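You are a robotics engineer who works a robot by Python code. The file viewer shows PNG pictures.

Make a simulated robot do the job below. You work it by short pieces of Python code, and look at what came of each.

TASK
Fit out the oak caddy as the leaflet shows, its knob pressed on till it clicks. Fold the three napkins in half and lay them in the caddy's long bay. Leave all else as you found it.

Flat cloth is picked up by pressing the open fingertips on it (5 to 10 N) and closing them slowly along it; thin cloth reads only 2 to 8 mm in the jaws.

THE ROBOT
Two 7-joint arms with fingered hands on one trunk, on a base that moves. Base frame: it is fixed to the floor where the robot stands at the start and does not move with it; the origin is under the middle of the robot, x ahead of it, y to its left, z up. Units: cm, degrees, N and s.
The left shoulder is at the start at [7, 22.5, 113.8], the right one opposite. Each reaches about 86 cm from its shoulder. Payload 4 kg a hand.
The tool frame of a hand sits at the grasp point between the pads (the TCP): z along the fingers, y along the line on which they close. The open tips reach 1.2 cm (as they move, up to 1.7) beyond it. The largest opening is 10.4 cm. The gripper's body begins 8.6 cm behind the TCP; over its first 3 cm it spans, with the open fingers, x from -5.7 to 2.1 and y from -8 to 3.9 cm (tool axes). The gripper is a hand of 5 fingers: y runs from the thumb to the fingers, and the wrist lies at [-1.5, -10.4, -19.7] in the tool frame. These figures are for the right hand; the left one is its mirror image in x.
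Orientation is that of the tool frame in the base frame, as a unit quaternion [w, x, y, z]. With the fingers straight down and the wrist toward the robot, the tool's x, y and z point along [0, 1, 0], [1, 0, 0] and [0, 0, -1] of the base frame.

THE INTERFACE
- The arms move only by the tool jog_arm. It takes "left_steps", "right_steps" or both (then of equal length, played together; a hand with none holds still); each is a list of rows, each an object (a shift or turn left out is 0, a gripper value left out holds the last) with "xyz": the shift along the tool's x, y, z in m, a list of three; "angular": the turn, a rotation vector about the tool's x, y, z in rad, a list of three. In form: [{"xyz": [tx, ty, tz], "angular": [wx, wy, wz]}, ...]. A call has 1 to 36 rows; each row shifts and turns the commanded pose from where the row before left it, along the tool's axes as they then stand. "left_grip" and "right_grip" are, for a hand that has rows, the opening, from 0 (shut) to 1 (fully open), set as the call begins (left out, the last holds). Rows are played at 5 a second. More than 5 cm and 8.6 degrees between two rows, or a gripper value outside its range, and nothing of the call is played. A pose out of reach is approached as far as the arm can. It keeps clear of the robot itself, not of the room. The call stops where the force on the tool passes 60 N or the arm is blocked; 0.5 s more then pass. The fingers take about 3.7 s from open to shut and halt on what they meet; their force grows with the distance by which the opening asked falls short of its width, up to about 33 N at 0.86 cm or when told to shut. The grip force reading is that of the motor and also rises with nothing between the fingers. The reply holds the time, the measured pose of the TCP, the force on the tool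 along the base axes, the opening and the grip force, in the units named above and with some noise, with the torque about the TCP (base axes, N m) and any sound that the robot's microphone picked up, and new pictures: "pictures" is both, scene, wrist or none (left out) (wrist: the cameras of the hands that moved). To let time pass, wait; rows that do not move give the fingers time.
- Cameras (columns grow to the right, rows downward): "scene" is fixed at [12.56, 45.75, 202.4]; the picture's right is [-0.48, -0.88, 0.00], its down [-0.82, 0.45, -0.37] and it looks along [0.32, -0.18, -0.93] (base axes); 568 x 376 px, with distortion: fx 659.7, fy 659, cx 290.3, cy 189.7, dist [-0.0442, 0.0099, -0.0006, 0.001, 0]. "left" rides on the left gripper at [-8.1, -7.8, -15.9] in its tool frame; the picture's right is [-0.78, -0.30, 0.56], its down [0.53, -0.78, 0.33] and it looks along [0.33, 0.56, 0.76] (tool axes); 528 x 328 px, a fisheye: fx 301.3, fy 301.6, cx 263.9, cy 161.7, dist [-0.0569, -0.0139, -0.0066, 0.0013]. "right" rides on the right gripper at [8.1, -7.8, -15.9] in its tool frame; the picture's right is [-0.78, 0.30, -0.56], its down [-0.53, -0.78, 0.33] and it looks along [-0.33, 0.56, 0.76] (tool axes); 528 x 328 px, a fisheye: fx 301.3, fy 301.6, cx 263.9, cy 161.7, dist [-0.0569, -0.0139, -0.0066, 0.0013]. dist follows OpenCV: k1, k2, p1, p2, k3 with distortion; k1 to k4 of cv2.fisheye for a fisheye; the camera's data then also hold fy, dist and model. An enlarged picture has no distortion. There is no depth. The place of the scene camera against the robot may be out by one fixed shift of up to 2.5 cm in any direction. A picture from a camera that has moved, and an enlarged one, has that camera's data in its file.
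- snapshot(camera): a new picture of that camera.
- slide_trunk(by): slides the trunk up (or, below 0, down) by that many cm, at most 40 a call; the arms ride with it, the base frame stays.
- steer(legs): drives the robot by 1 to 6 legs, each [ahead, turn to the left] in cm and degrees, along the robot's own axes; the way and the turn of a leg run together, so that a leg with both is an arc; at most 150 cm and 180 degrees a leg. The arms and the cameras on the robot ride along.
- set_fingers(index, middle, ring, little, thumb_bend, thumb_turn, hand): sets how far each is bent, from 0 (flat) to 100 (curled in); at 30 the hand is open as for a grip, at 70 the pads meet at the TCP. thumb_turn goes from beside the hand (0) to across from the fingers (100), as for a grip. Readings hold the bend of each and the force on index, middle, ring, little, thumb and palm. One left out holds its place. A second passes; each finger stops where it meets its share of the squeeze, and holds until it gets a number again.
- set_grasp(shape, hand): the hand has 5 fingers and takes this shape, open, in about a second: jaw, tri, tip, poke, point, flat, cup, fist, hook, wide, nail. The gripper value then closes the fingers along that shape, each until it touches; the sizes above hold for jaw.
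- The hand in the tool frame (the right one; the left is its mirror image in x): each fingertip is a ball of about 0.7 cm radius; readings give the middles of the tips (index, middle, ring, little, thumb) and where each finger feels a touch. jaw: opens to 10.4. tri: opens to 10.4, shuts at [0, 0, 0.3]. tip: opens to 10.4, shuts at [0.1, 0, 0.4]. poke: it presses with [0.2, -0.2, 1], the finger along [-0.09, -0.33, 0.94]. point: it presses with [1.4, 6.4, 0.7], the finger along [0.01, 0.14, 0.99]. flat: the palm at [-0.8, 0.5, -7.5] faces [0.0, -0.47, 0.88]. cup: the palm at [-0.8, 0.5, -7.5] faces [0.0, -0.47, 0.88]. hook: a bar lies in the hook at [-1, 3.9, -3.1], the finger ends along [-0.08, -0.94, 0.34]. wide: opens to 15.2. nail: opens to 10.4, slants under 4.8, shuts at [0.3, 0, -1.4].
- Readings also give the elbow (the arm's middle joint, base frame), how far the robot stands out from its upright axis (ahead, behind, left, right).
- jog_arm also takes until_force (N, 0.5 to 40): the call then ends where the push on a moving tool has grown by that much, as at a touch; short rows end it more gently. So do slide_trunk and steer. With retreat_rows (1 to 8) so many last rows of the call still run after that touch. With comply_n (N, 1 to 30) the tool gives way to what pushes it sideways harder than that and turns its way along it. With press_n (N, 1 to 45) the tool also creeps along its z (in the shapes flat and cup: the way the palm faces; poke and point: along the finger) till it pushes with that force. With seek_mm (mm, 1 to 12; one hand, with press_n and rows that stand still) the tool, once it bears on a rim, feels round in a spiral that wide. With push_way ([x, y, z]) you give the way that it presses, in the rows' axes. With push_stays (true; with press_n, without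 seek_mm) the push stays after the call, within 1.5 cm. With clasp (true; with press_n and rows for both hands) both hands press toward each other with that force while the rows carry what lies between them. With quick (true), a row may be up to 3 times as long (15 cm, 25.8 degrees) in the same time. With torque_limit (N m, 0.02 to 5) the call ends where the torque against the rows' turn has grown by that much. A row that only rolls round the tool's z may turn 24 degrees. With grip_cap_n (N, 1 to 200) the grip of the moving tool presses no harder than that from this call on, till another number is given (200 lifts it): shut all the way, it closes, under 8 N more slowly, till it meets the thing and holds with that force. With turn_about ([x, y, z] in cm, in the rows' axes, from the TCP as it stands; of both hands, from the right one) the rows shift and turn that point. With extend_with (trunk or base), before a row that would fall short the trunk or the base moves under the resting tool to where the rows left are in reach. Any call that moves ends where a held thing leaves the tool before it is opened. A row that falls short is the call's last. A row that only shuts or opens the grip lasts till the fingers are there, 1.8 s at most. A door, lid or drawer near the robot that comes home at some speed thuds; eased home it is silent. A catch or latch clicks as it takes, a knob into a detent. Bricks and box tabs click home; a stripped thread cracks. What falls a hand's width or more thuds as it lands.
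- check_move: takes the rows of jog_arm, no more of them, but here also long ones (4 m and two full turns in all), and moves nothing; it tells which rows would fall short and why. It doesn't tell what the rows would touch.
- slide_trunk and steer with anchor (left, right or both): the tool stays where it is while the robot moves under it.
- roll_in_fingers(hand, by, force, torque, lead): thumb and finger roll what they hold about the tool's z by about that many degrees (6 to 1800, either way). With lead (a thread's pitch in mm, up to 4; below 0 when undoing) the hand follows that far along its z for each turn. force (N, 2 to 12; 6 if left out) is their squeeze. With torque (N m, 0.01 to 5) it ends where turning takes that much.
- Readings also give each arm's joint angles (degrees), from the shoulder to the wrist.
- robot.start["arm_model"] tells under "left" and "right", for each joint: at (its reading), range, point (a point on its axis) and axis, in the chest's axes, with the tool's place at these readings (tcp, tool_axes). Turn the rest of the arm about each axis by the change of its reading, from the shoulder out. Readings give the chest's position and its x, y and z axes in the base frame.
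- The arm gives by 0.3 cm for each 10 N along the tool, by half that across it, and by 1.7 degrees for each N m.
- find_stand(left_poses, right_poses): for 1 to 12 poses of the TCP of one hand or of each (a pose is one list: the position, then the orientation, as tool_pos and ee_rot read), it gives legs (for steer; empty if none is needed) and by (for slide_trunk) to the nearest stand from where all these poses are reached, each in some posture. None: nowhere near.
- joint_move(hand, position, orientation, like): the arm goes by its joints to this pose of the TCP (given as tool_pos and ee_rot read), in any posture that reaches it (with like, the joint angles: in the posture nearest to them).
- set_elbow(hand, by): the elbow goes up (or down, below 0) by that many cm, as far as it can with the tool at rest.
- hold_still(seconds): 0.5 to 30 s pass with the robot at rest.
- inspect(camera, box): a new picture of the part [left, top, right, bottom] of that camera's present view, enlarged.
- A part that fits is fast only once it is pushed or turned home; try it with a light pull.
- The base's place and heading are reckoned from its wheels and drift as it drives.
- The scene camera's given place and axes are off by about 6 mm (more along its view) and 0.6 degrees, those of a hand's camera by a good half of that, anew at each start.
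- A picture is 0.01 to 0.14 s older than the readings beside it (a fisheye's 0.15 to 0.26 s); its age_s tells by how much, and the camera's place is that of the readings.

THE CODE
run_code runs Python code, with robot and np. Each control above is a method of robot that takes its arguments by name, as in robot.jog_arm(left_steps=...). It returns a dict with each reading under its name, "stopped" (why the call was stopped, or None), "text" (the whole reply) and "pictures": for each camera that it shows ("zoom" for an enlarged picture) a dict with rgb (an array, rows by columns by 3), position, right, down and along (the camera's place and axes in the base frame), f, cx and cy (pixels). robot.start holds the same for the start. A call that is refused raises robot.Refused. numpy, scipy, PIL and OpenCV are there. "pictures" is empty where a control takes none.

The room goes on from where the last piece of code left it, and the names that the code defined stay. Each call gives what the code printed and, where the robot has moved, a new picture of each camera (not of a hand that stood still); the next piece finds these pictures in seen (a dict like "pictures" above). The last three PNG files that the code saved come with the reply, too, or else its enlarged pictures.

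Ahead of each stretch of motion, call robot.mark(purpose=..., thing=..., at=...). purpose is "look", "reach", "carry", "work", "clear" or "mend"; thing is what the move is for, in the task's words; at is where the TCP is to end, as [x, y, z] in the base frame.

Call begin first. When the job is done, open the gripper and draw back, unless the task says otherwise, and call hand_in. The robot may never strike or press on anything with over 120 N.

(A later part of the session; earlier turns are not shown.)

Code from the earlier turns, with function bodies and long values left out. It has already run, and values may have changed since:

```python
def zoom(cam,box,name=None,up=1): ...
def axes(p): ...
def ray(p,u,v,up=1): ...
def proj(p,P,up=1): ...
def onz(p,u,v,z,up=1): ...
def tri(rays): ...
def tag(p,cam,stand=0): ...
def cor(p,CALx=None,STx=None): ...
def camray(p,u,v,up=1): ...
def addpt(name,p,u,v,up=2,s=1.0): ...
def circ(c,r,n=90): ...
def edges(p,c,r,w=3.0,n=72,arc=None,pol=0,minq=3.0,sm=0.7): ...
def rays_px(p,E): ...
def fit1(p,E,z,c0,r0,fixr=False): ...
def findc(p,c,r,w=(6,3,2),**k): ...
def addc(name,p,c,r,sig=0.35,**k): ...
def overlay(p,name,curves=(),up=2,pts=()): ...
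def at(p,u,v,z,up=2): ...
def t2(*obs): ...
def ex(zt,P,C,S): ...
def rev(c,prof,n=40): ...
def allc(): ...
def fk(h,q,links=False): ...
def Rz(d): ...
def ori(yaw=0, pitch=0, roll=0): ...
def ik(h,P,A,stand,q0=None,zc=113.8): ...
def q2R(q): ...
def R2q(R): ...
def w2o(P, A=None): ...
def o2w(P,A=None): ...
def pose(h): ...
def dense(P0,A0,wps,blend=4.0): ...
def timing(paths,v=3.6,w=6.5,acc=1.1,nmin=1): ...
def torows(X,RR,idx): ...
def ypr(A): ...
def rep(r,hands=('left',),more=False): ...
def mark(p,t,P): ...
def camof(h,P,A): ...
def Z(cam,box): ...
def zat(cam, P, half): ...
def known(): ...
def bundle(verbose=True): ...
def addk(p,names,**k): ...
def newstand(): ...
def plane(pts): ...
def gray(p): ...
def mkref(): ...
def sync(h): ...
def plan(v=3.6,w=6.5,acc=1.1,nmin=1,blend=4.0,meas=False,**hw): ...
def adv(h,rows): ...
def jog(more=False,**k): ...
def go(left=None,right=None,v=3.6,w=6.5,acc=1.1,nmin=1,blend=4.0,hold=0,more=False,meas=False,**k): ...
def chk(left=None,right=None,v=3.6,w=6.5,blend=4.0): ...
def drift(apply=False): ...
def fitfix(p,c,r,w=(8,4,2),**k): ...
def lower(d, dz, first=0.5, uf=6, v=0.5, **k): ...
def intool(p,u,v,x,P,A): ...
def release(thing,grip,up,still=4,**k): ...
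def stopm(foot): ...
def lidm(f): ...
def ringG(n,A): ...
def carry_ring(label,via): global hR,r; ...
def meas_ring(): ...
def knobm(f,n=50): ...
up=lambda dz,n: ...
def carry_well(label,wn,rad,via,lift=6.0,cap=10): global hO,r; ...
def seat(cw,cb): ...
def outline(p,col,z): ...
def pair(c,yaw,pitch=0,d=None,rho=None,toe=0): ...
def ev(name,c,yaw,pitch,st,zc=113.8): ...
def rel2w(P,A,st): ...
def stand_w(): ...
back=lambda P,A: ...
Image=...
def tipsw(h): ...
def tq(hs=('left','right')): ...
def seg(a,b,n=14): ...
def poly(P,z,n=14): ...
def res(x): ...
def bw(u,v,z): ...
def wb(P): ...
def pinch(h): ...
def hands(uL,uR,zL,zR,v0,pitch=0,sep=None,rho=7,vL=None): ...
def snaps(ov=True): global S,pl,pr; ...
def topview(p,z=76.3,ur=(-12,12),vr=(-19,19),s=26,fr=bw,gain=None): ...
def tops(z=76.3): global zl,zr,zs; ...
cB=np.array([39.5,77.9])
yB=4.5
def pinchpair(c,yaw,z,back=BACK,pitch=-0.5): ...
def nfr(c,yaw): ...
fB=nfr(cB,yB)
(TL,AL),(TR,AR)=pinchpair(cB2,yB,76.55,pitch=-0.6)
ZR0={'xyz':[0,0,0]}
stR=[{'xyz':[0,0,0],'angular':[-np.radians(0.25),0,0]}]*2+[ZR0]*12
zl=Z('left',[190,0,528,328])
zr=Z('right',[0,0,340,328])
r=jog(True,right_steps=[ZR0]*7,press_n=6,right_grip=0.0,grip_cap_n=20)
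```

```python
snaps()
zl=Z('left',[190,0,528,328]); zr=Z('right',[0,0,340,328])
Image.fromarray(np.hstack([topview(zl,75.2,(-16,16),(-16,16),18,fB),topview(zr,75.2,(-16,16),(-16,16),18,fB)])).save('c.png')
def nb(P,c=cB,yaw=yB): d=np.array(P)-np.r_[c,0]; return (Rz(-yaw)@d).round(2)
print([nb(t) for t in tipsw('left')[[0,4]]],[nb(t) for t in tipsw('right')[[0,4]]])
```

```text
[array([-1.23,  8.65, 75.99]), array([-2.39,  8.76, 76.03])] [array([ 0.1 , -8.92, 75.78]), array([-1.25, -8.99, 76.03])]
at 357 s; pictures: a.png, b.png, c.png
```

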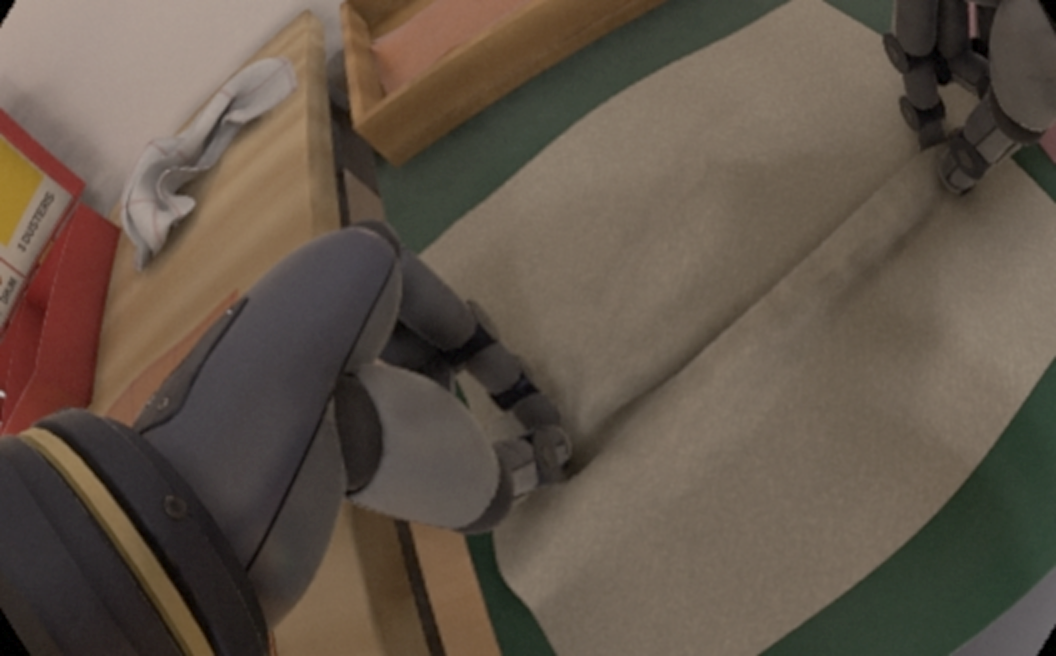

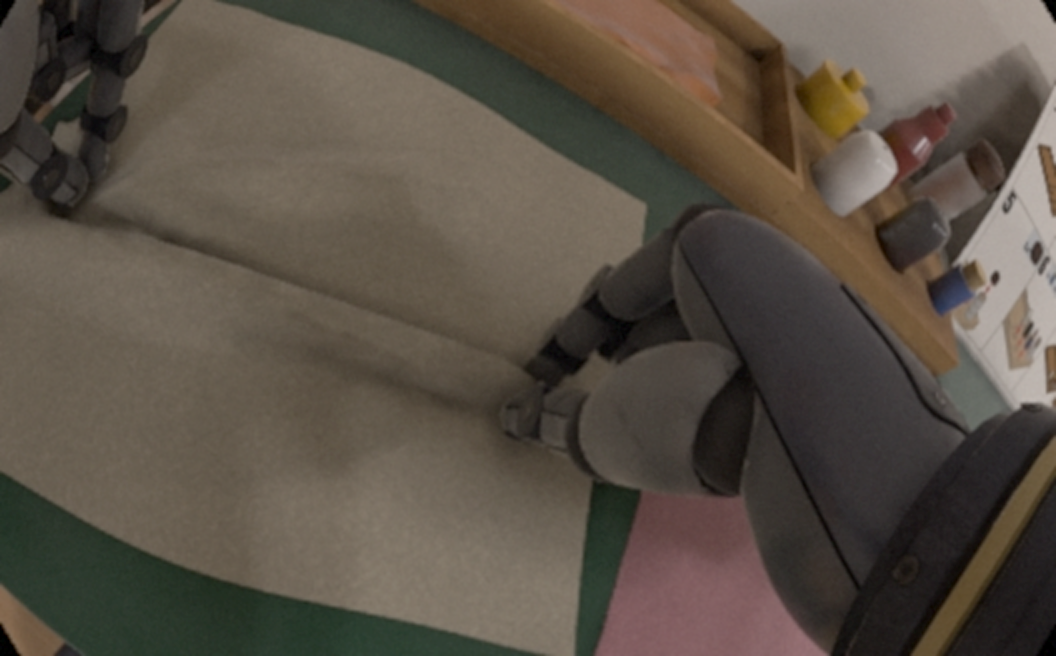

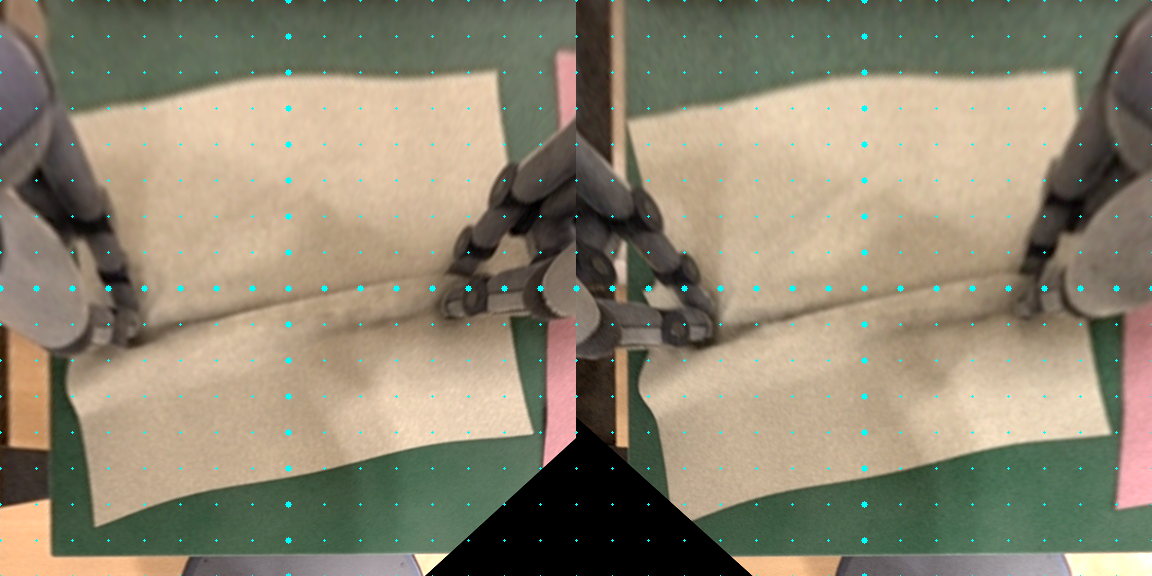

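```python
sync('left'); sync('right')
mark('mend','beige napkin',(TL+TR)/2)
r=jog(True,left_steps=[ZR0]*11,right_steps=[ZR0]*11,press_n=6,left_grip=0.5,right_grip=0.5,grip_cap_n=20); tq()
def napview(fr):
    global zl,zr
    zl=Z('left',[190,0,528,328]); zr=Z('right',[0,0,340,328])
    Image.fromarray(np.hstack([topview(zl,75.2,(-16,16),(-16,16),18,fr),topview(zr,75.2,(-16,16),(-16,16),18,fr)])).save('c.png')
napview(fB)
print([nb(t) for t in tipsw('left')[[0,4]]],[nb(t) for t in tipsw('right')[[0,4]]])
```

```text
t=361.8 left [37.19 86.6  76.15] [ 4.7  0.1 -7. ] F [0.9, -0.7, 6.7] open 4.96 ff [0.1, 0.0, 0.0, 0.0, 0.2, 0.0] | stop: None
   tips [[-0.02, 3.22, 0.45], [0.79, -0.46, -4.65], [2.49, -0.71, -5.65], [3.54, -0.71, -6.24], [-0.01, -3.27, 0.36]] bend [50.0, 93.0, 95.0, 96.0, 50.0, 100.0] q [31.5, 64.4, -69.3, 134.7, 14.7, -66.7, 81.5] elb [13.3, 116.6, 100.51] chest [0.02, 64.36, 113.79]
t=361.8 right [38.52 68.7  76.15] [ 4.3 -0.1  7.5] F [-1.0, -0.9, 4.3] open 5.0 ff [0.0, 0.0, 0.0, 0.0, 2.5, 0.0] | stop: None
   tips [[0.12, 3.22, 0.43], [-0.85, -0.37, -4.75], [-2.45, -0.67, -5.54], [-3.54, -0.82, -6.26], [-0.1, -3.15, 0.27]] bend [50.0, 93.0, 95.0, 96.0, 51.0, 100.0] q [45.7, 22.2, -85.3, 120.7, 10.8, -92.4, 90.9] elb [31.3, 32.8, 92.0] chest [0.02, 64.36, 113.79]
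   extra {'left_mean force': [-0.43, -0.58, 5.59], 'right_mean force': [-1.11, -0.01, 5.94], 'right_touch': [None, None, None, None, [-0.66, -3.34, 1.15]], "left joints allow a turn about the tool's z of": [50.0, -90.0], "right joints allow a turn about the tool's z of": [30.0, -80.0], 'stops so far': 2}
    left torque [0.25, 0.13, 0.2] meanF [-0.43, -0.58, 5.59] gripF 0.0
    right torque [0.08, -0.07, 0.04] meanF [-1.11, -0.01, 5.94] gripF 0.0
[array([ 1.59,  8.79, 75.71]), array([-4.9 ,  8.79, 75.79])] [array([ 1.52, -8.93, 75.74]), array([-4.85, -9.15, 75.87])]
at 362 s; pictures: scene, right, left, c.png
```

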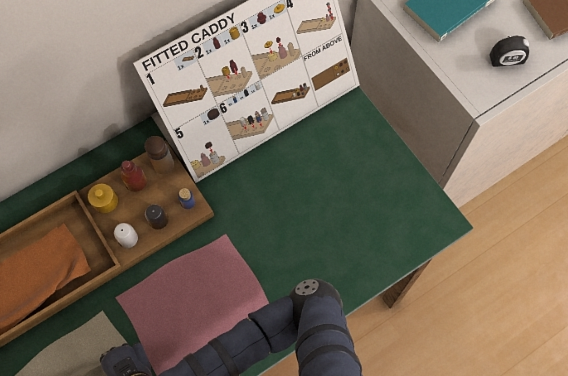

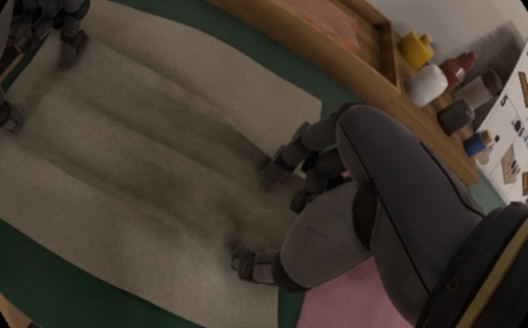

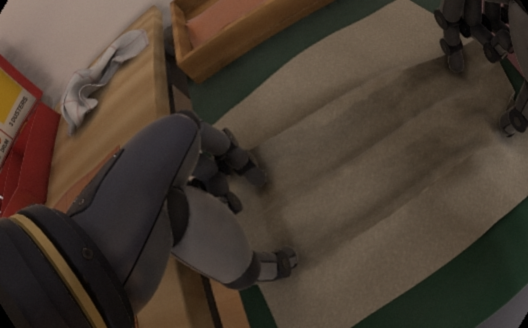

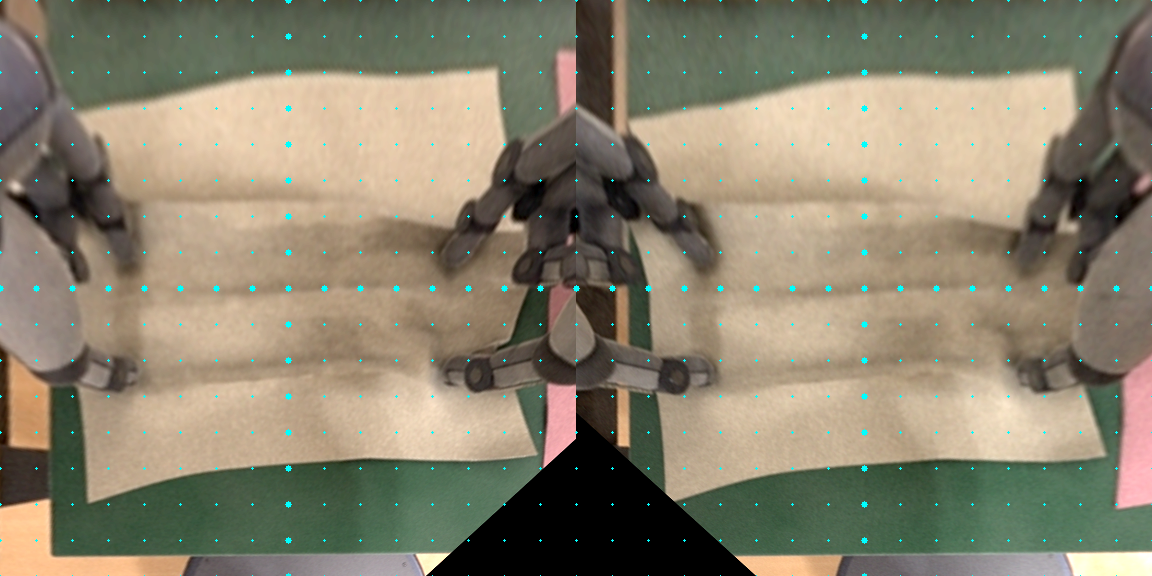

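```python
sync('left'); sync('right')
PL,AL0=pose('left'); PR,AR0=pose('right')
ixL=np.array([0,3.24,0.4]); thR=np.array([0,-3.3,0.27])
A1=ori(yB,-7,-7); A2=ori(yB,7,7)
EL=fB(7.6,8.9,75.85)-A1@ixL; ER=fB(-7.9,-9.2,76.0)-A2@thR
Lw=[(PL+[0.3,0,2.2],ori(yB,-2,-7)),(EL+[-0.3,0,2.0],A1),(EL,A1)]
Rw=[(PR+[-0.2,0,2.2],ori(yB,2,7)),(ER+[0.2,0,2.0],A2),(ER,A2)]
chk(left=Lw,right=Rw,v=1.4,blend=1.5)
mark('mend','beige napkin',EL)
r=go(left=Lw,right=Rw,v=1.4,w=3,acc=0.6,blend=1.5,hold=1); tq()
print([nb(t) for t in tipsw('left')[[0,4]]],[nb(t) for t in tipsw('right')[[0,4]]])
napview(fB)
```

```text
8 rows: ['every row is in reach', 'left fingertips at the last pose, as now bent (base frame): [[47.3, 87.1, 75.6], [44.3, 88.3, 81.0], [43.9, 90.1, 81.7], [43.8, 91.2, 82.1], [41.0, 86.7, 76.5]]']
t=364.4 left [43.24 87.17 76.56] [ 5.3 -6.9 -6.7] F [2.5, -1.3, 2.8] open 5.13 ff [0.0, 0.0, 0.0, 0.0, 0.0, 0.0] | stop: None
t=364.4 right [35.53 68.38 76.64] [5.4 7.  7.2] F [-0.8, -0.1, 5.7] open 5.2 ff [0.1, 0.0, 0.1, 0.0, 0.0, 0.1] | stop: None
   extra {"left joints allow a turn about the tool's z of": [220.0, -110.0], "right joints allow a turn about the tool's z of": [50.0, -110.0], 'stops so far': 2}
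    left torque [0.37, 0.35, 0.13] meanF None gripF 0.0
    right torque [-0.21, 0.33, 0.13] meanF None gripF 0.0
[array([ 7.61,  8.87, 75.74]), array([ 1.13,  8.94, 76.77])] [array([-1.41, -9.14, 76.67]), array([-8.07, -9.15, 75.87])]
at 364 s; pictures: scene, right, left, c.png
```

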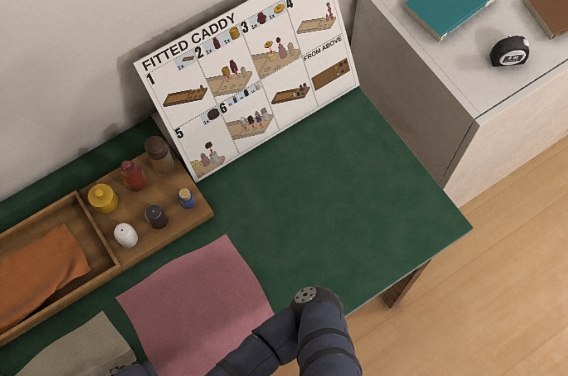

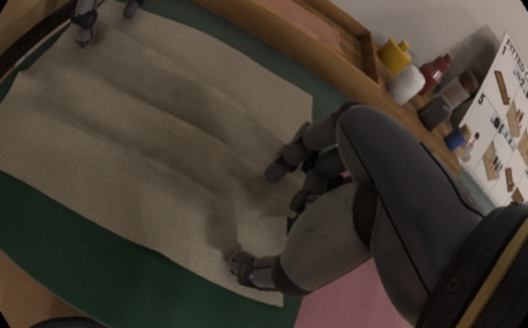

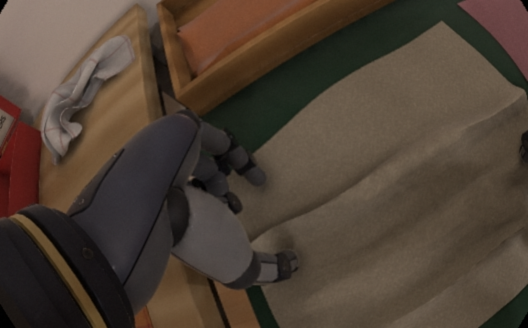

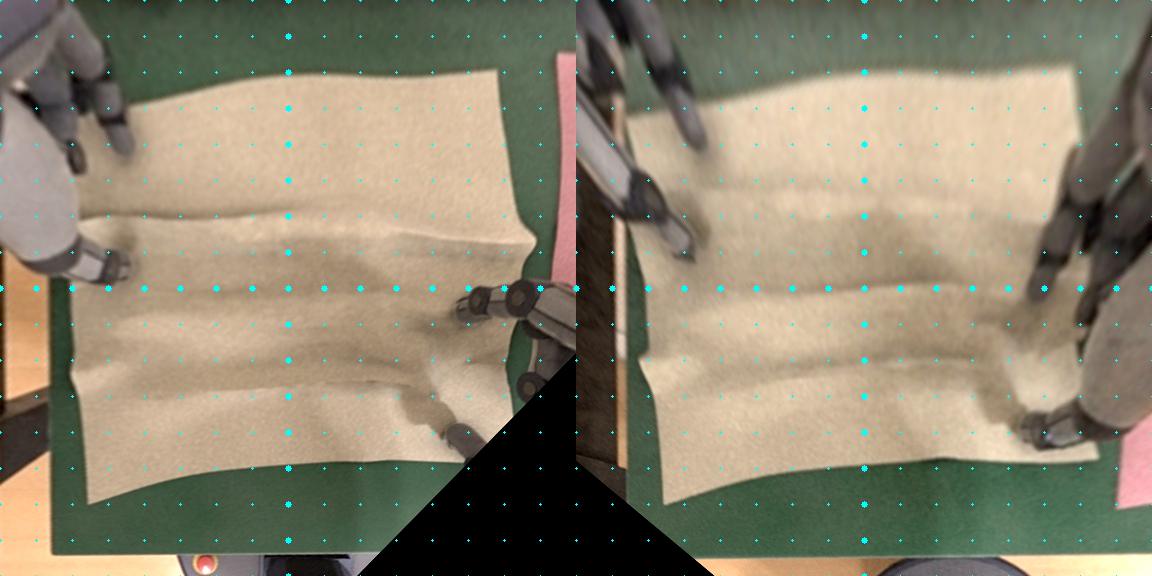

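```python
exB=Rz(yB)@np.array([1,0,0.]); eyB=Rz(yB)@np.array([0,1,0.])
sync('left'); sync('right')
PL,AL0=pose('left'); PR,AR0=pose('right')
r=go(left=[(PL+3.7*exB-0.4*eyB+[0,0,-0.1],AL0)],right=[(PR-3.6*exB+0.4*eyB+[0,0,-0.05],AR0)],v=0.6,acc=0.2,hold=1,press_n=5); tq()
print([nb(t) for t in tipsw('left')[[0,4]]],[nb(t) for t in tipsw('right')[[0,4]]])
napview(fB)
```

```text
t=367.1 left [46.88 87.07 76.66] [ 5.3 -6.9 -6.8] F [-3.5, -1.4, 6.0] open 5.71 ff [0.0, 0.0, 0.0, 0.0, 0.0, 0.0] | stop: None
t=367.1 right [32.05 68.51 76.63] [5.1 7.  7.3] F [3.4, 1.3, 6.1] open 5.75 ff [0.0, 0.0, 0.0, 0.0, 1.7, 0.1] | stop: None
   extra {'right_touch': [None, None, None, None, [-0.47, -4.12, 1.13]], "left joints allow a turn about the tool's z of": [210.0, -120.0], "right joints allow a turn about the tool's z of": [40.0, -120.0], 'stops so far': 2}
    left torque [0.1, 0.02, 0.09] meanF None gripF 0.1
    right torque [0.17, 0.12, -0.01] meanF None gripF 0.0
[array([11.38,  8.55, 75.66]), array([ 4.75,  8.55, 76.86])] [array([-4.87, -8.74, 76.66]), array([-11.9 ,  -8.57,  75.89])]
at 367 s; pictures: scene, right, left, c.png
```

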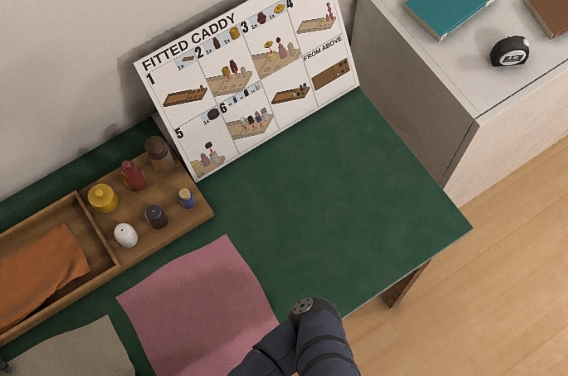

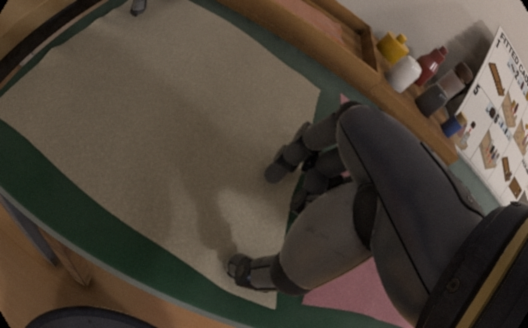

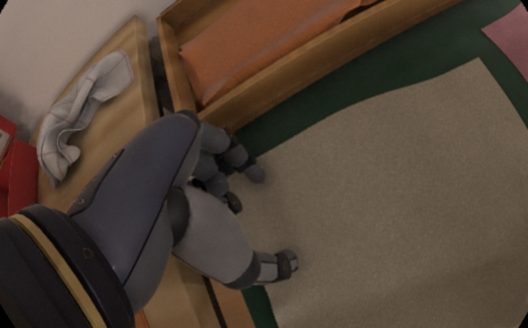

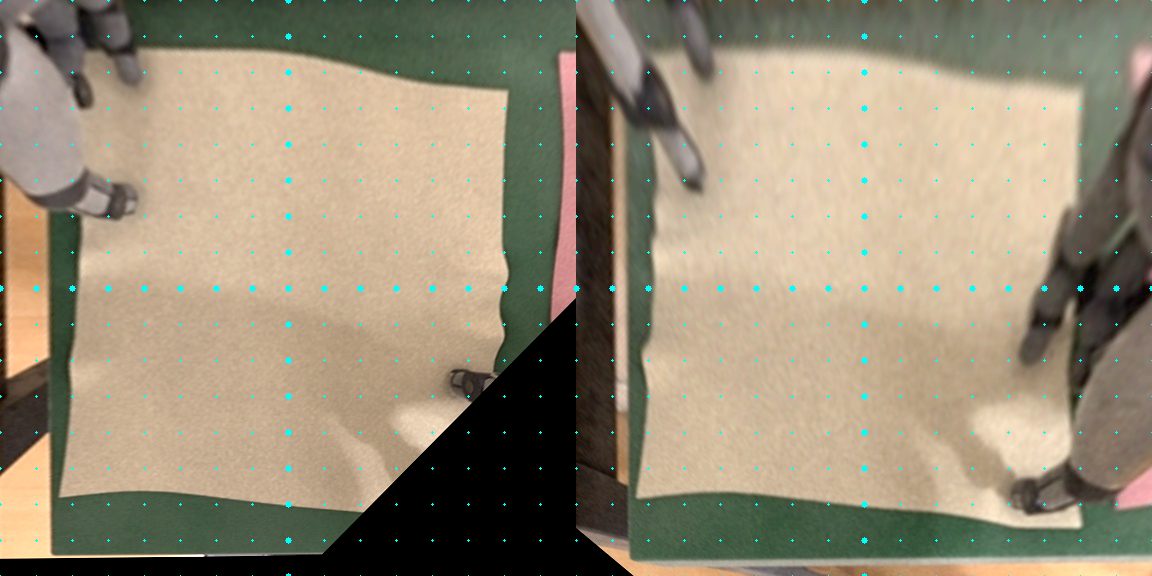

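```python
cB3=fB(0.0,-0.2,0)[:2]; yB3=-1.8; fB3=nfr(cB3,yB3)
sync('left'); sync('right'); PL,AL0=pose('left'); PR,AR0=pose('right')
(TL,_),(TR,_)=pair(np.r_[cB3,76.6],yB3,0,8.95,7); AL=ori(yB3,0.35,-7); AR=ori(yB3,0.15,7)
Lw=[(PL+[-0.3,0,1.8],ori(4,-5,-7)),(TL+[0.4,0,1.6],AL),(TL,AL)]
Rw=[(PR+[0.3,0,1.8],ori(4,5,7)),(TR+[-0.4,0,1.6],AR),(TR,AR)]
chk(left=Lw,right=Rw,v=1.6,blend=1.5)
mark('reach','beige napkin',(TL+TR)/2)
r=go(left=Lw,right=Rw,v=1.6,w=3,acc=0.6,blend=1.5,hold=1,left_grip=0.43,right_grip=0.43); tq()
r=go(left=[(TL-[0,0,0.35],AL)],right=[(TR-[0,0,0.35],AR)],v=0.3,nmin=1,hold=4,press_n=8,more=True); tq()
n3=lambda P: nb(P,cB3,yB3)
print([n3(t) for t in tipsw('left')[[0,4]]],[n3(t) for t in tipsw('right')[[0,4]]])
napview(fB3)
```

```text
8 rows: ['every row is in reach', 'left fingertips at the last pose, as now bent (base frame): [[44.3, 86.3, 75.8], [40.5, 87.8, 80.9], [40.3, 89.7, 81.6], [40.2, 90.8, 82.0], [37.5, 86.5, 76.1]]']
t=369.5 left [39.86 86.69 76.29] [-1.7 -0.2 -7.1] F [-0.9, 0.5, 1.2] open 4.35 ff [0.1, 0.1, 0.0, 0.0, 0.0, 0.1] | stop: None
t=369.5 right [39.15 68.74 76.25] [-1.2  0.3  6.6] F [0.9, -0.8, 0.7] open 4.52 ff [0.0, 0.0, 0.0, 0.0, 0.0, 0.0] | stop: None
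   extra {"left joints allow a turn about the tool's z of": [40.0, -100.0], "right joints allow a turn about the tool's z of": [20.0, -90.0], 'stops so far': 2}
    left torque [-0.05, 0.04, 0.12] meanF None gripF 0.0
    right torque [0.18, 0.34, 0.19] meanF None gripF 0.0
t=371.2 left [39.84 86.62 76.18] [-1.7 -0.2 -7.1] F [0.5, -1.0, 5.7] open 4.62 ff [0.0, 0.0, 0.0, 0.0, 0.0, 0.1] | stop: None
   tips [[0.01, 2.99, 0.35], [0.84, -0.44, -4.77], [2.49, -0.71, -5.65], [3.54, -0.71, -6.24], [0.01, -3.07, 0.32]] bend [52.0, 93.0, 95.0, 96.0, 53.0, 100.0] q [32.9, 63.4, -65.9, 129.5, 22.5, -60.4, 70.5] elb [13.9, 116.4, 100.4] chest [-0.0, 64.34, 113.76]
t=371.2 right [39.08 68.77 76.21] [-1.1  0.1  6.7] F [0.1, -2.2, 7.5] open 4.39 ff [0.0, 0.0, 0.0, 0.0, 3.5, 0.0] | stop: None
   tips [[0.05, 2.84, 0.4], [-0.85, -0.37, -4.75], [-2.45, -0.67, -5.54], [-3.54, -0.82, -6.26], [0.05, -2.98, 0.27]] bend [53.0, 93.0, 95.0, 96.0, 54.0, 100.0] q [42.9, 19.4, -82.2, 118.9, 8.3, -97.6, 91.7] elb [30.6, 34.3, 90.7] chest [-0.0, 64.34, 113.76]
   extra {'left_mean force': [-0.01, 0.24, 7.84], 'right_mean force': [0.05, -2.17, 8.97], 'right_touch': [None, None, None, None, [-0.69, -3.28, 1.22]], "left joints allow a turn about the tool's z of": [40.0, -100.0], "right joints allow a turn about the tool's z of": [70.0, -90.0], 'stops so far': 2}
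    left torque [0.19, 0.28, 0.18] meanF [-0.01, 0.24, 7.84] gripF 0.1
    right torque [0.22, 0.46, 0.25] meanF [0.05, -2.17, 8.97] gripF 0.1
[array([ 3.03,  8.9 , 75.82]), array([-3.03,  8.89, 75.87])] [array([ 2.68, -8.81, 75.82]), array([-3.14, -8.9 , 75.94])]
at 371 s; pictures: scene, right, left, c.png
```

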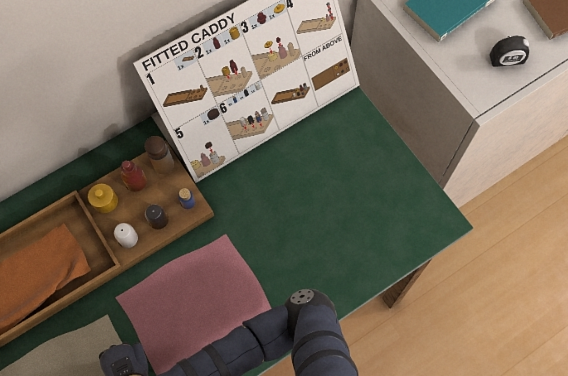

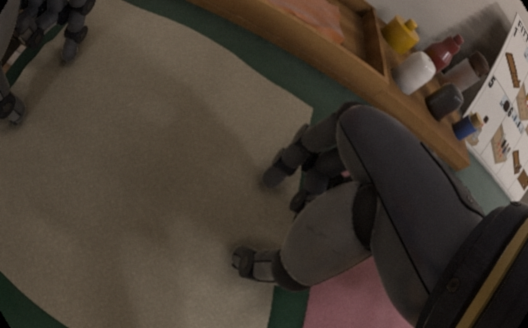

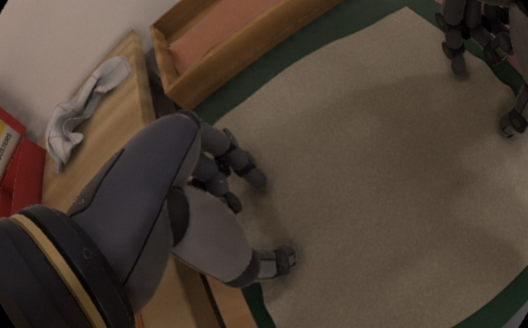

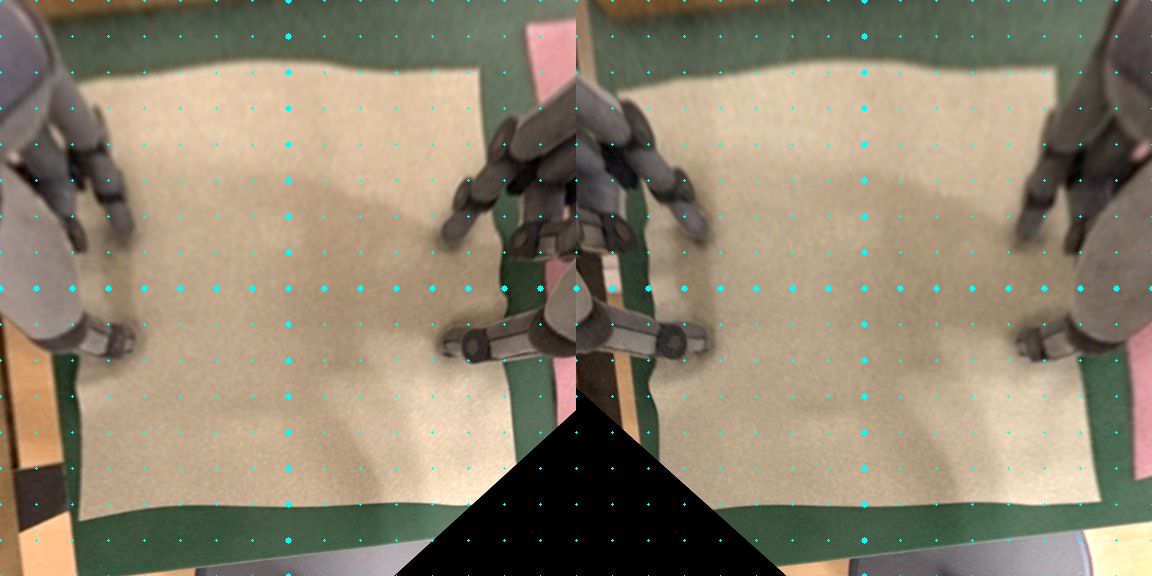

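```python
mark('work','beige napkin',(TL+TR)/2)
r=jog(True,left_steps=[ZR0]*12,right_steps=[ZR0]*12,press_n=8,left_grip=0.0,right_grip=0.0,grip_cap_n=20); tq()
print([n3(t) for t in tipsw('left')[[0,4]]],[n3(t) for t in tipsw('right')[[0,4]]])
napview(fB3)
z1=zat('left',pose('right')[0],45); z2=zat('right',pose('left')[0],45)
Image.fromarray(np.hstack([np.clip(z['rgb']*1.5,0,255).astype(np.uint8) for z in (z2,z1)])).save('b.png')
```

```text
t=376.0 left [39.81 86.47 76.13] [-1.8  0.1 -7.3] F [2.2, -5.2, 10.3] open 0.34 ff [0.0, 0.1, 0.0, 0.0, 0.0, 0.0] | stop: None
   tips [[-0.17, 0.13, 0.11], [0.81, -0.33, -5.94], [2.47, -0.39, -6.55], [3.73, -0.55, -7.04], [-0.11, -1.08, 0.14]] bend [71.0, 100.0, 100.0, 100.0, 66.0, 100.0] q [32.5, 63.3, -65.9, 129.5, 21.8, -60.0, 70.7] elb [13.9, 116.3, 100.3] chest [-0.07, 64.32, 113.77]
t=376.0 right [38.99 68.89 76.17] [-1.1  0.3  6.9] F [-1.4, 2.9, 7.5] open 0.0 ff [0.0, 0.1, 0.0, 0.0, 0.0, 0.0] | stop: None
   tips [[0.3, -0.23, 0.14], [-0.9, -0.25, -5.84], [-2.51, -0.42, -6.47], [-3.74, -0.59, -6.96], [-0.06, -1.34, 0.31]] bend [72.0, 100.0, 100.0, 100.0, 66.0, 100.0] q [42.6, 19.3, -82.4, 118.8, 7.8, -97.4, 91.9] elb [30.5, 34.4, 90.6] chest [-0.07, 64.32, 113.77]
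   extra {'left_mean force': [2.11, -4.19, 8.97], 'right_mean force': [-1.15, 2.13, 8.46], "left joints allow a turn about the tool's z of": [40.0, -100.0], "right joints allow a turn about the tool's z of": [70.0, -90.0], 'stops so far': 2}
    left torque [0.43, 0.54, 0.08] meanF [2.11, -4.19, 8.97] gripF 21.0
    right torque [0.01, 0.23, 0.04] meanF [-1.15, 2.13, 8.46] gripF 19.6
[array([ 0.14,  8.59, 76.04]), array([-1.06,  8.65, 76.  ])] [array([-0.49, -8.52, 76.07]), array([-1.59, -8.86, 75.85])]
at 376 s; pictures: scene, right, left, c.png, b.png
```

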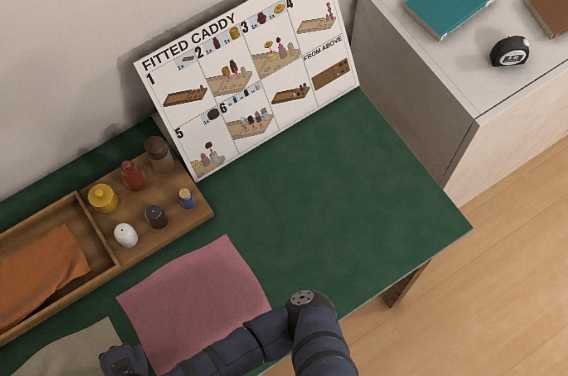

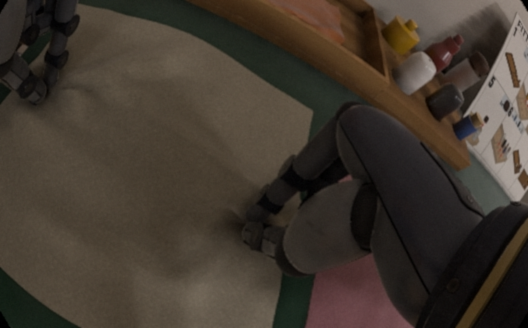

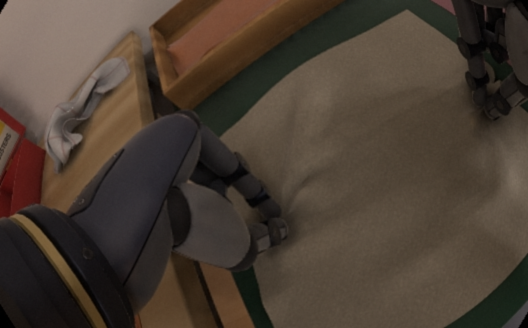

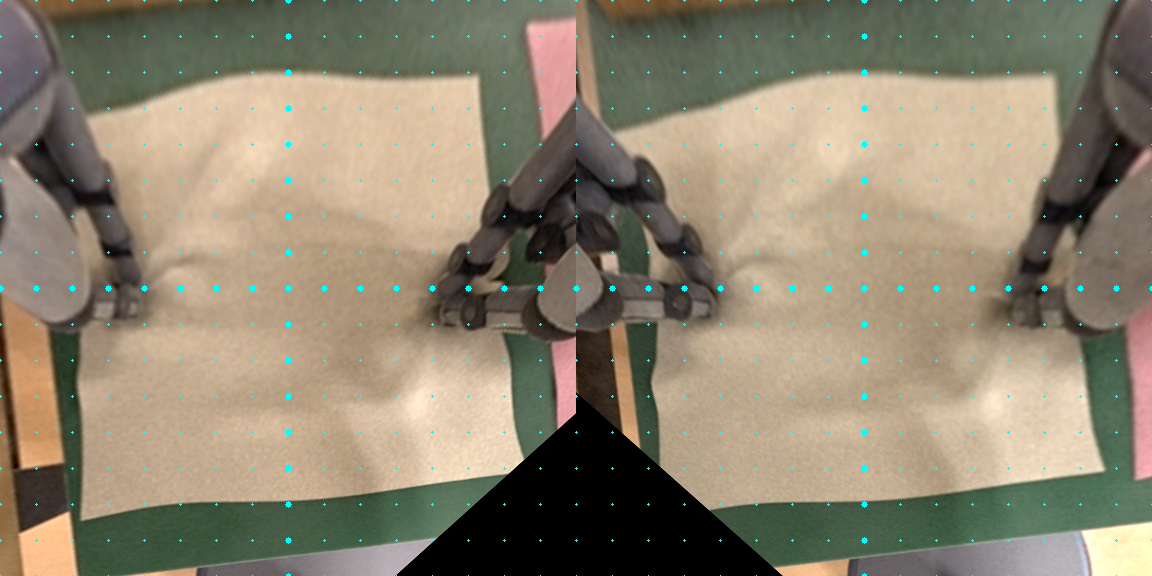

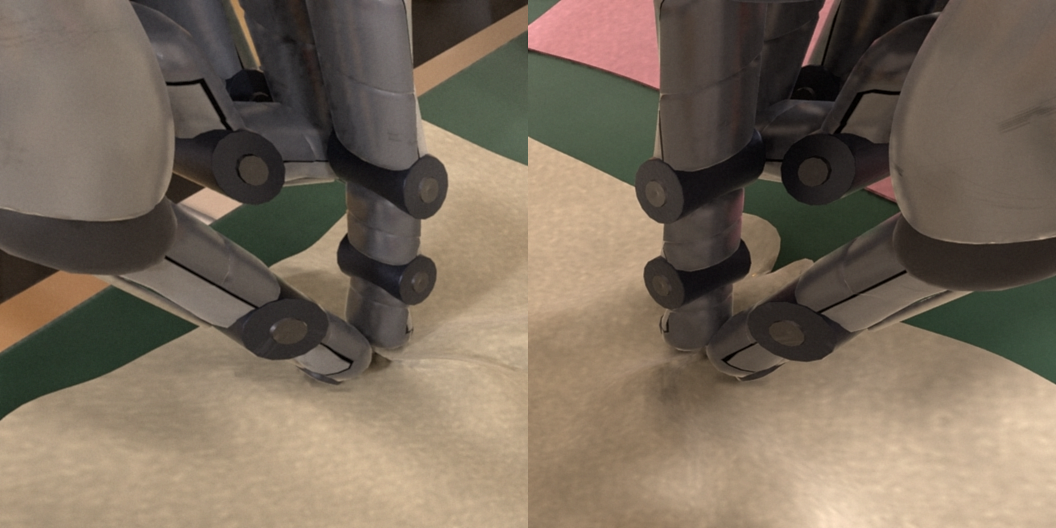

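```python
sync('left'); sync('right'); PL,AL0=pose('left'); PR,AR0=pose('right')
mark('mend','beige napkin',(PL+PR)/2+[0,0,2.4])
r=go(left=[(PL+[0,0.2,1.0],AL)],right=[(PR+[0,-0.15,1.0],AR)],v=0.8,acc=0.8)
z1=zat('left',pose('right')[0],45); z2=zat('right',pose('left')[0],45)
Image.fromarray(np.hstack([np.clip(z['rgb']*1.5,0,255).astype(np.uint8) for z in (z2,z1)])).save('b.png')
print(r['left_fingertips'],r['right_fingertips'])
napview(fB3)
```

```text
t=377.2 left [39.86 86.85 76.72] [-1.8  0.  -6.9] F [1.8, -0.2, 2.4] open 0.2 ff [0.0, 0.0, 0.0, 0.1, 0.0, 0.0] | stop: stopped in row 3 (right hand): the held thing left the tool; the commanded pose is now the measured one
t=377.2 right [39.13 68.62 76.77] [-2.   0.1  6.7] F [1.6, 0.4, -1.2] open 0.0 ff [0.0, 0.0, 0.1, 0.0, 0.1, 0.0] | stop: stopped in row 3 (right hand): the held thing left the tool; the commanded pose is now the measured one
   extra {"left joints allow a turn about the tool's z of": [40.0, -60.0], "right joints allow a turn about the tool's z of": [20.0, -90.0], 'stops so far': 2, 'stopped in row 3 (right hand)': 'the held thing left the tool; the commanded pose is now the measured one'}
[[-0.14, -0.02, 0.16], [0.81, -0.33, -5.94], [2.47, -0.39, -6.55], [3.73, -0.55, -7.04], [0.36, -0.65, 0.09]] [[0.48, -1.33, -0.3], [-0.9, -0.25, -5.84], [-2.51, -0.42, -6.47], [-3.74, -0.59, -6.96], [-0.49, 0.06, -0.13]]
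at 377 s; pictures: scene, right, left, b.png, c.png
```

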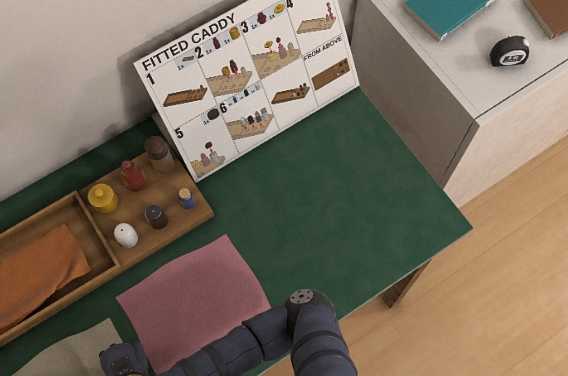

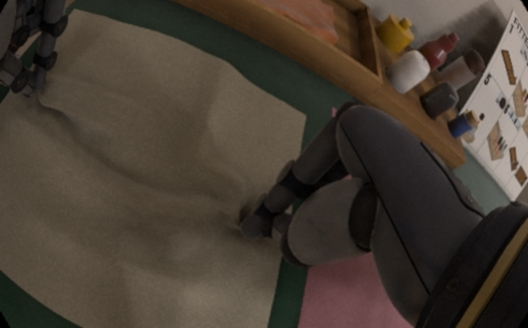

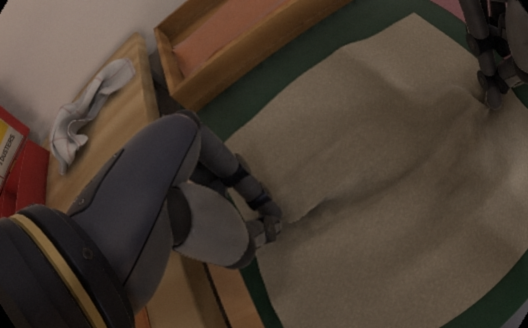

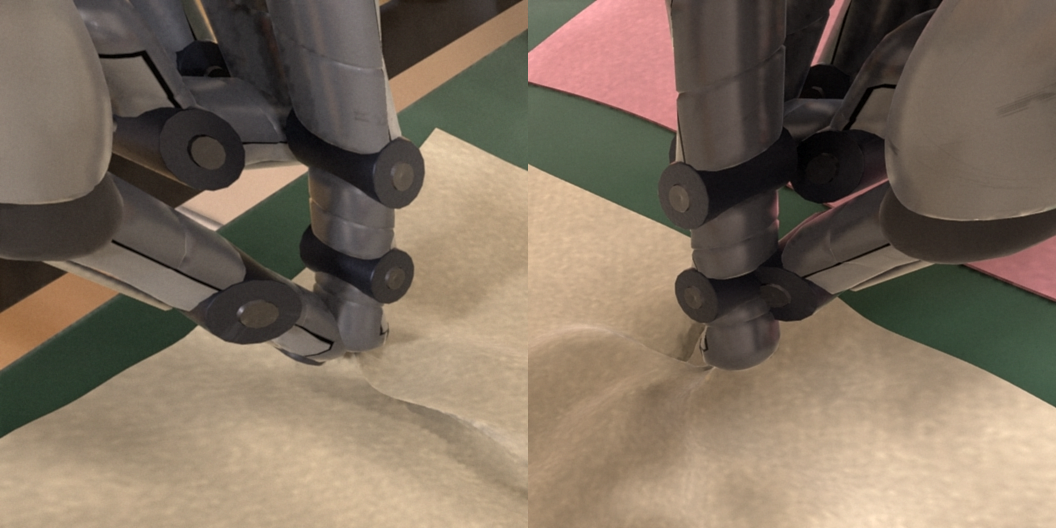

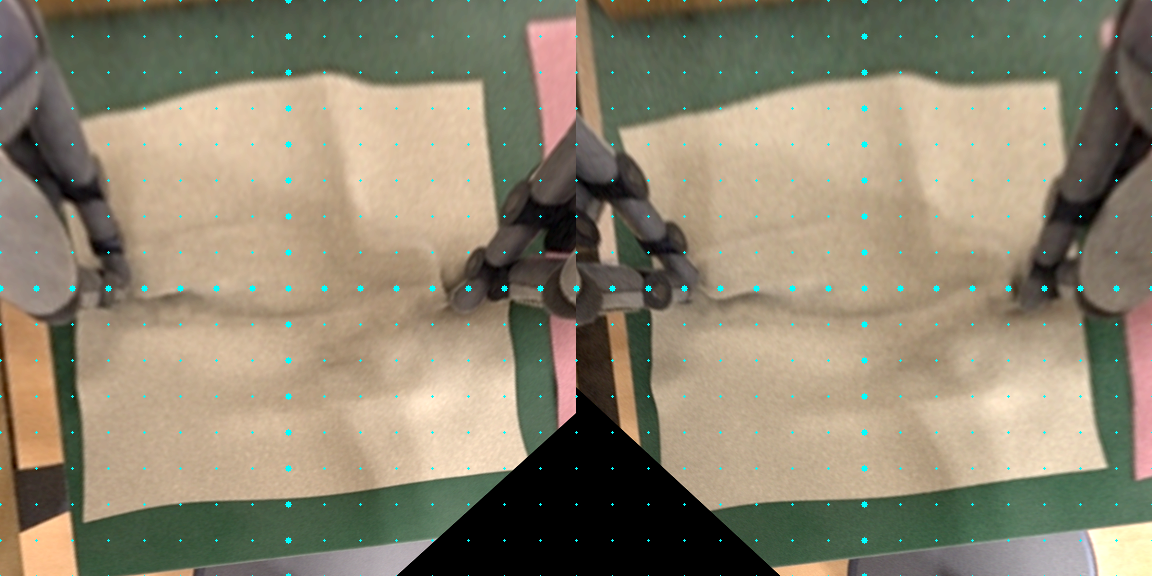

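```python
sync('left'); sync('right'); PL,AL0=pose('left'); PR,AR0=pose('right')
r=go(left=[(PL+[0,0,2.6],AL)],right=[(PR+[0,0,2.6],AR)],v=0.8,acc=0.5,hold=2)
z1=zat('left',pose('right')[0],60); z2=zat('right',pose('left')[0],60)
Image.fromarray(np.hstack([np.clip(z['rgb']*1.5,0,255).astype(np.uint8) for z in (z2,z1)])).save('b.png')
print(r['left_fingertips'],r['right_fingertips'])
napview(fB3)
```

```text
t=379.2 left [39.86 86.87 79.25] [-1.9  0.6 -7. ] F [0.0, -2.2, 2.4] open 0.0 ff [0.0, 0.0, 0.1, 0.0, 0.1, 0.1] | stop: None
t=379.2 right [39.15 68.61 79.35] [-2.   0.1  6.7] F [0.3, 0.1, -0.2] open 0.0 ff [0.0, 0.0, 0.1, 0.1, 0.0, 0.1] | stop: None
   extra {'left_mean force': [-0.01, -2.23, 2.39], 'right_mean force': [0.25, 0.15, -0.2], "left joints allow a turn about the tool's z of": [240.0, -100.0], "right joints allow a turn about the tool's z of": [20.0, -270.0], 'stops so far': 2}
[[-0.32, 0.19, 0.29], [0.85, -0.38, -5.09], [2.47, -0.54, -5.87], [3.55, -0.8, -6.5], [0.23, -0.8, 0.27]] [[0.49, -0.65, -0.09], [-0.93, -0.33, -5.51], [-2.55, -0.63, -6.31], [-3.54, -0.74, -6.84], [-0.71, 0.02, 0.15]]
at 380 s; pictures: scene, right, left, b.png, c.png
```

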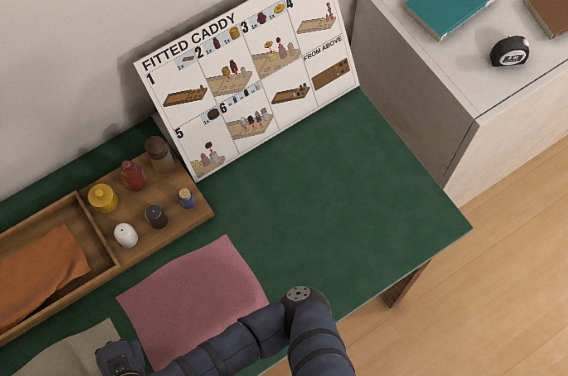

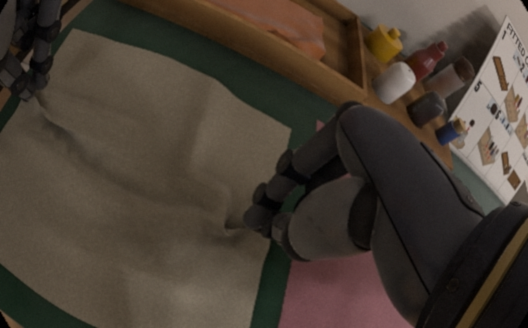

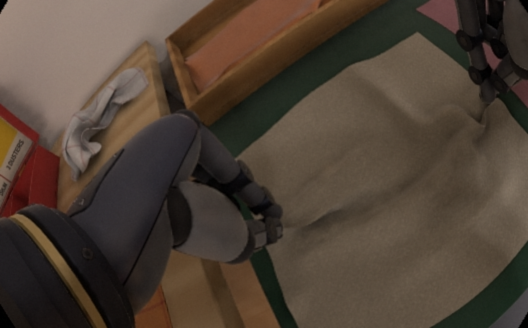

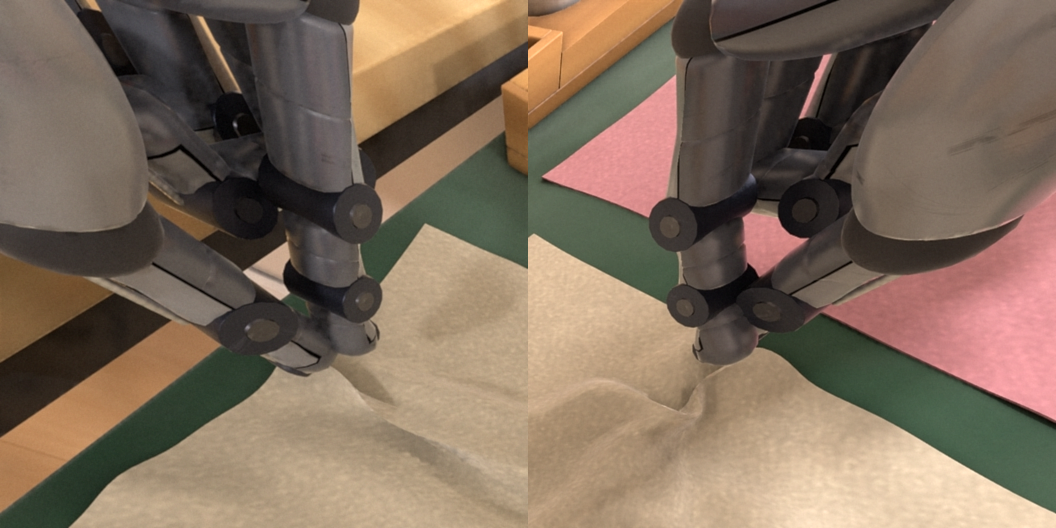

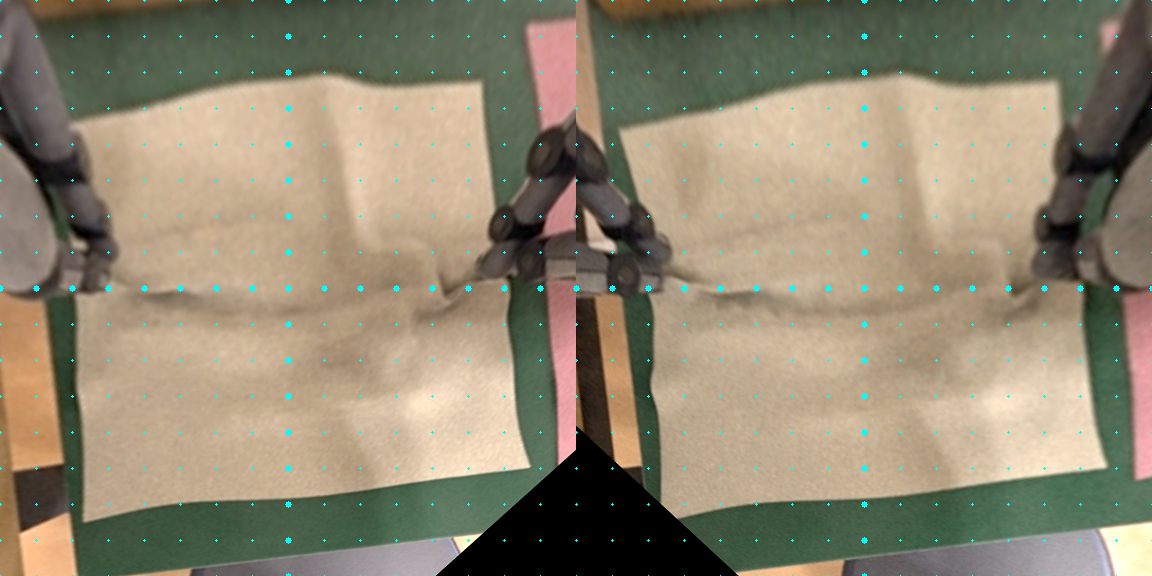

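```python
TL=fB3(-1.25,8.8,76.65); TR=fB3(0.45,-9.05,76.65)
AL=ori(yB3+3,0.2,-7); AR=ori(yB3+3,-0.2,7)
mark('mend','beige napkin',(TL+TR)/2)
r=go(left=[(TL+[0,0,1.7],AL),(TL,AL)],right=[(TR+[0,0,1.7],AR),(TR,AR)],v=0.5,acc=0.15,blend=0.8,nmin=10,hold=1,left_grip=0.35,right_grip=0.35,more=True); tq()
print([n3(t) for t in tipsw('left')[[0,4]]],[n3(t) for t in tipsw('right')[[0,4]]])
def pz():
    z1=zat('left',pose('right')[0],50); z2=zat('right',pose('left')[0],50)
    Image.fromarray(np.hstack([np.clip(z['rgb']*1.5,0,255).astype(np.uint8) for z in (z2,z1)])).save('b.png')
pz(); napview(fB3)
```

```text
t=382.0 left [38.53 86.5  76.58] [ 1.2  0.3 -7. ] F [1.4, -0.8, 0.1] open 3.67 ff [0.0, 0.0, 0.0, 0.0, 0.0, 0.0] | stop: None
   tips [[-0.16, 2.56, 0.49], [0.94, -0.41, -4.79], [2.55, -0.73, -5.54], [3.65, -0.78, -6.25], [0.01, -2.59, 0.26]] bend [55.0, 93.0, 95.0, 96.0, 55.0, 100.0] q [30.2, 63.8, -65.0, 133.0, 18.4, -64.2, 75.0] elb [13.2, 116.4, 100.2] chest [0.11, 64.39, 113.76]
t=382.0 right [39.65 68.65 76.64] [ 0.9 -0.2  6.9] F [0.3, -0.1, 1.5] open 3.74 ff [0.0, 0.0, 0.0, 0.0, 0.0, 0.0] | stop: None
   tips [[0.09, 2.49, 0.38], [-0.88, -0.39, -4.73], [-2.52, -0.7, -5.58], [-3.64, -0.82, -6.13], [-0.03, -2.59, 0.29]] bend [55.0, 93.0, 95.0, 96.0, 55.0, 100.0] q [42.8, 20.4, -80.5, 119.3, 9.6, -95.9, 88.6] elb [30.5, 33.8, 90.8] chest [0.11, 64.39, 113.76]
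   extra {"left joints allow a turn about the tool's z of": [40.0, -100.0], "right joints allow a turn about the tool's z of": [30.0, -80.0], 'stops so far': 2}
    left torque [0.21, 0.31, 0.11] meanF None gripF 0.0
    right torque [0.09, 0.34, 0.19] meanF None gripF 0.1
[array([ 1.3 ,  8.68, 76.13]), array([-3.85,  8.61, 76.31])] [array([ 2.9 , -8.78, 76.26]), array([-2.17, -9.16, 76.36])]
at 382 s; pictures: scene, right, left, b.png, c.png
```

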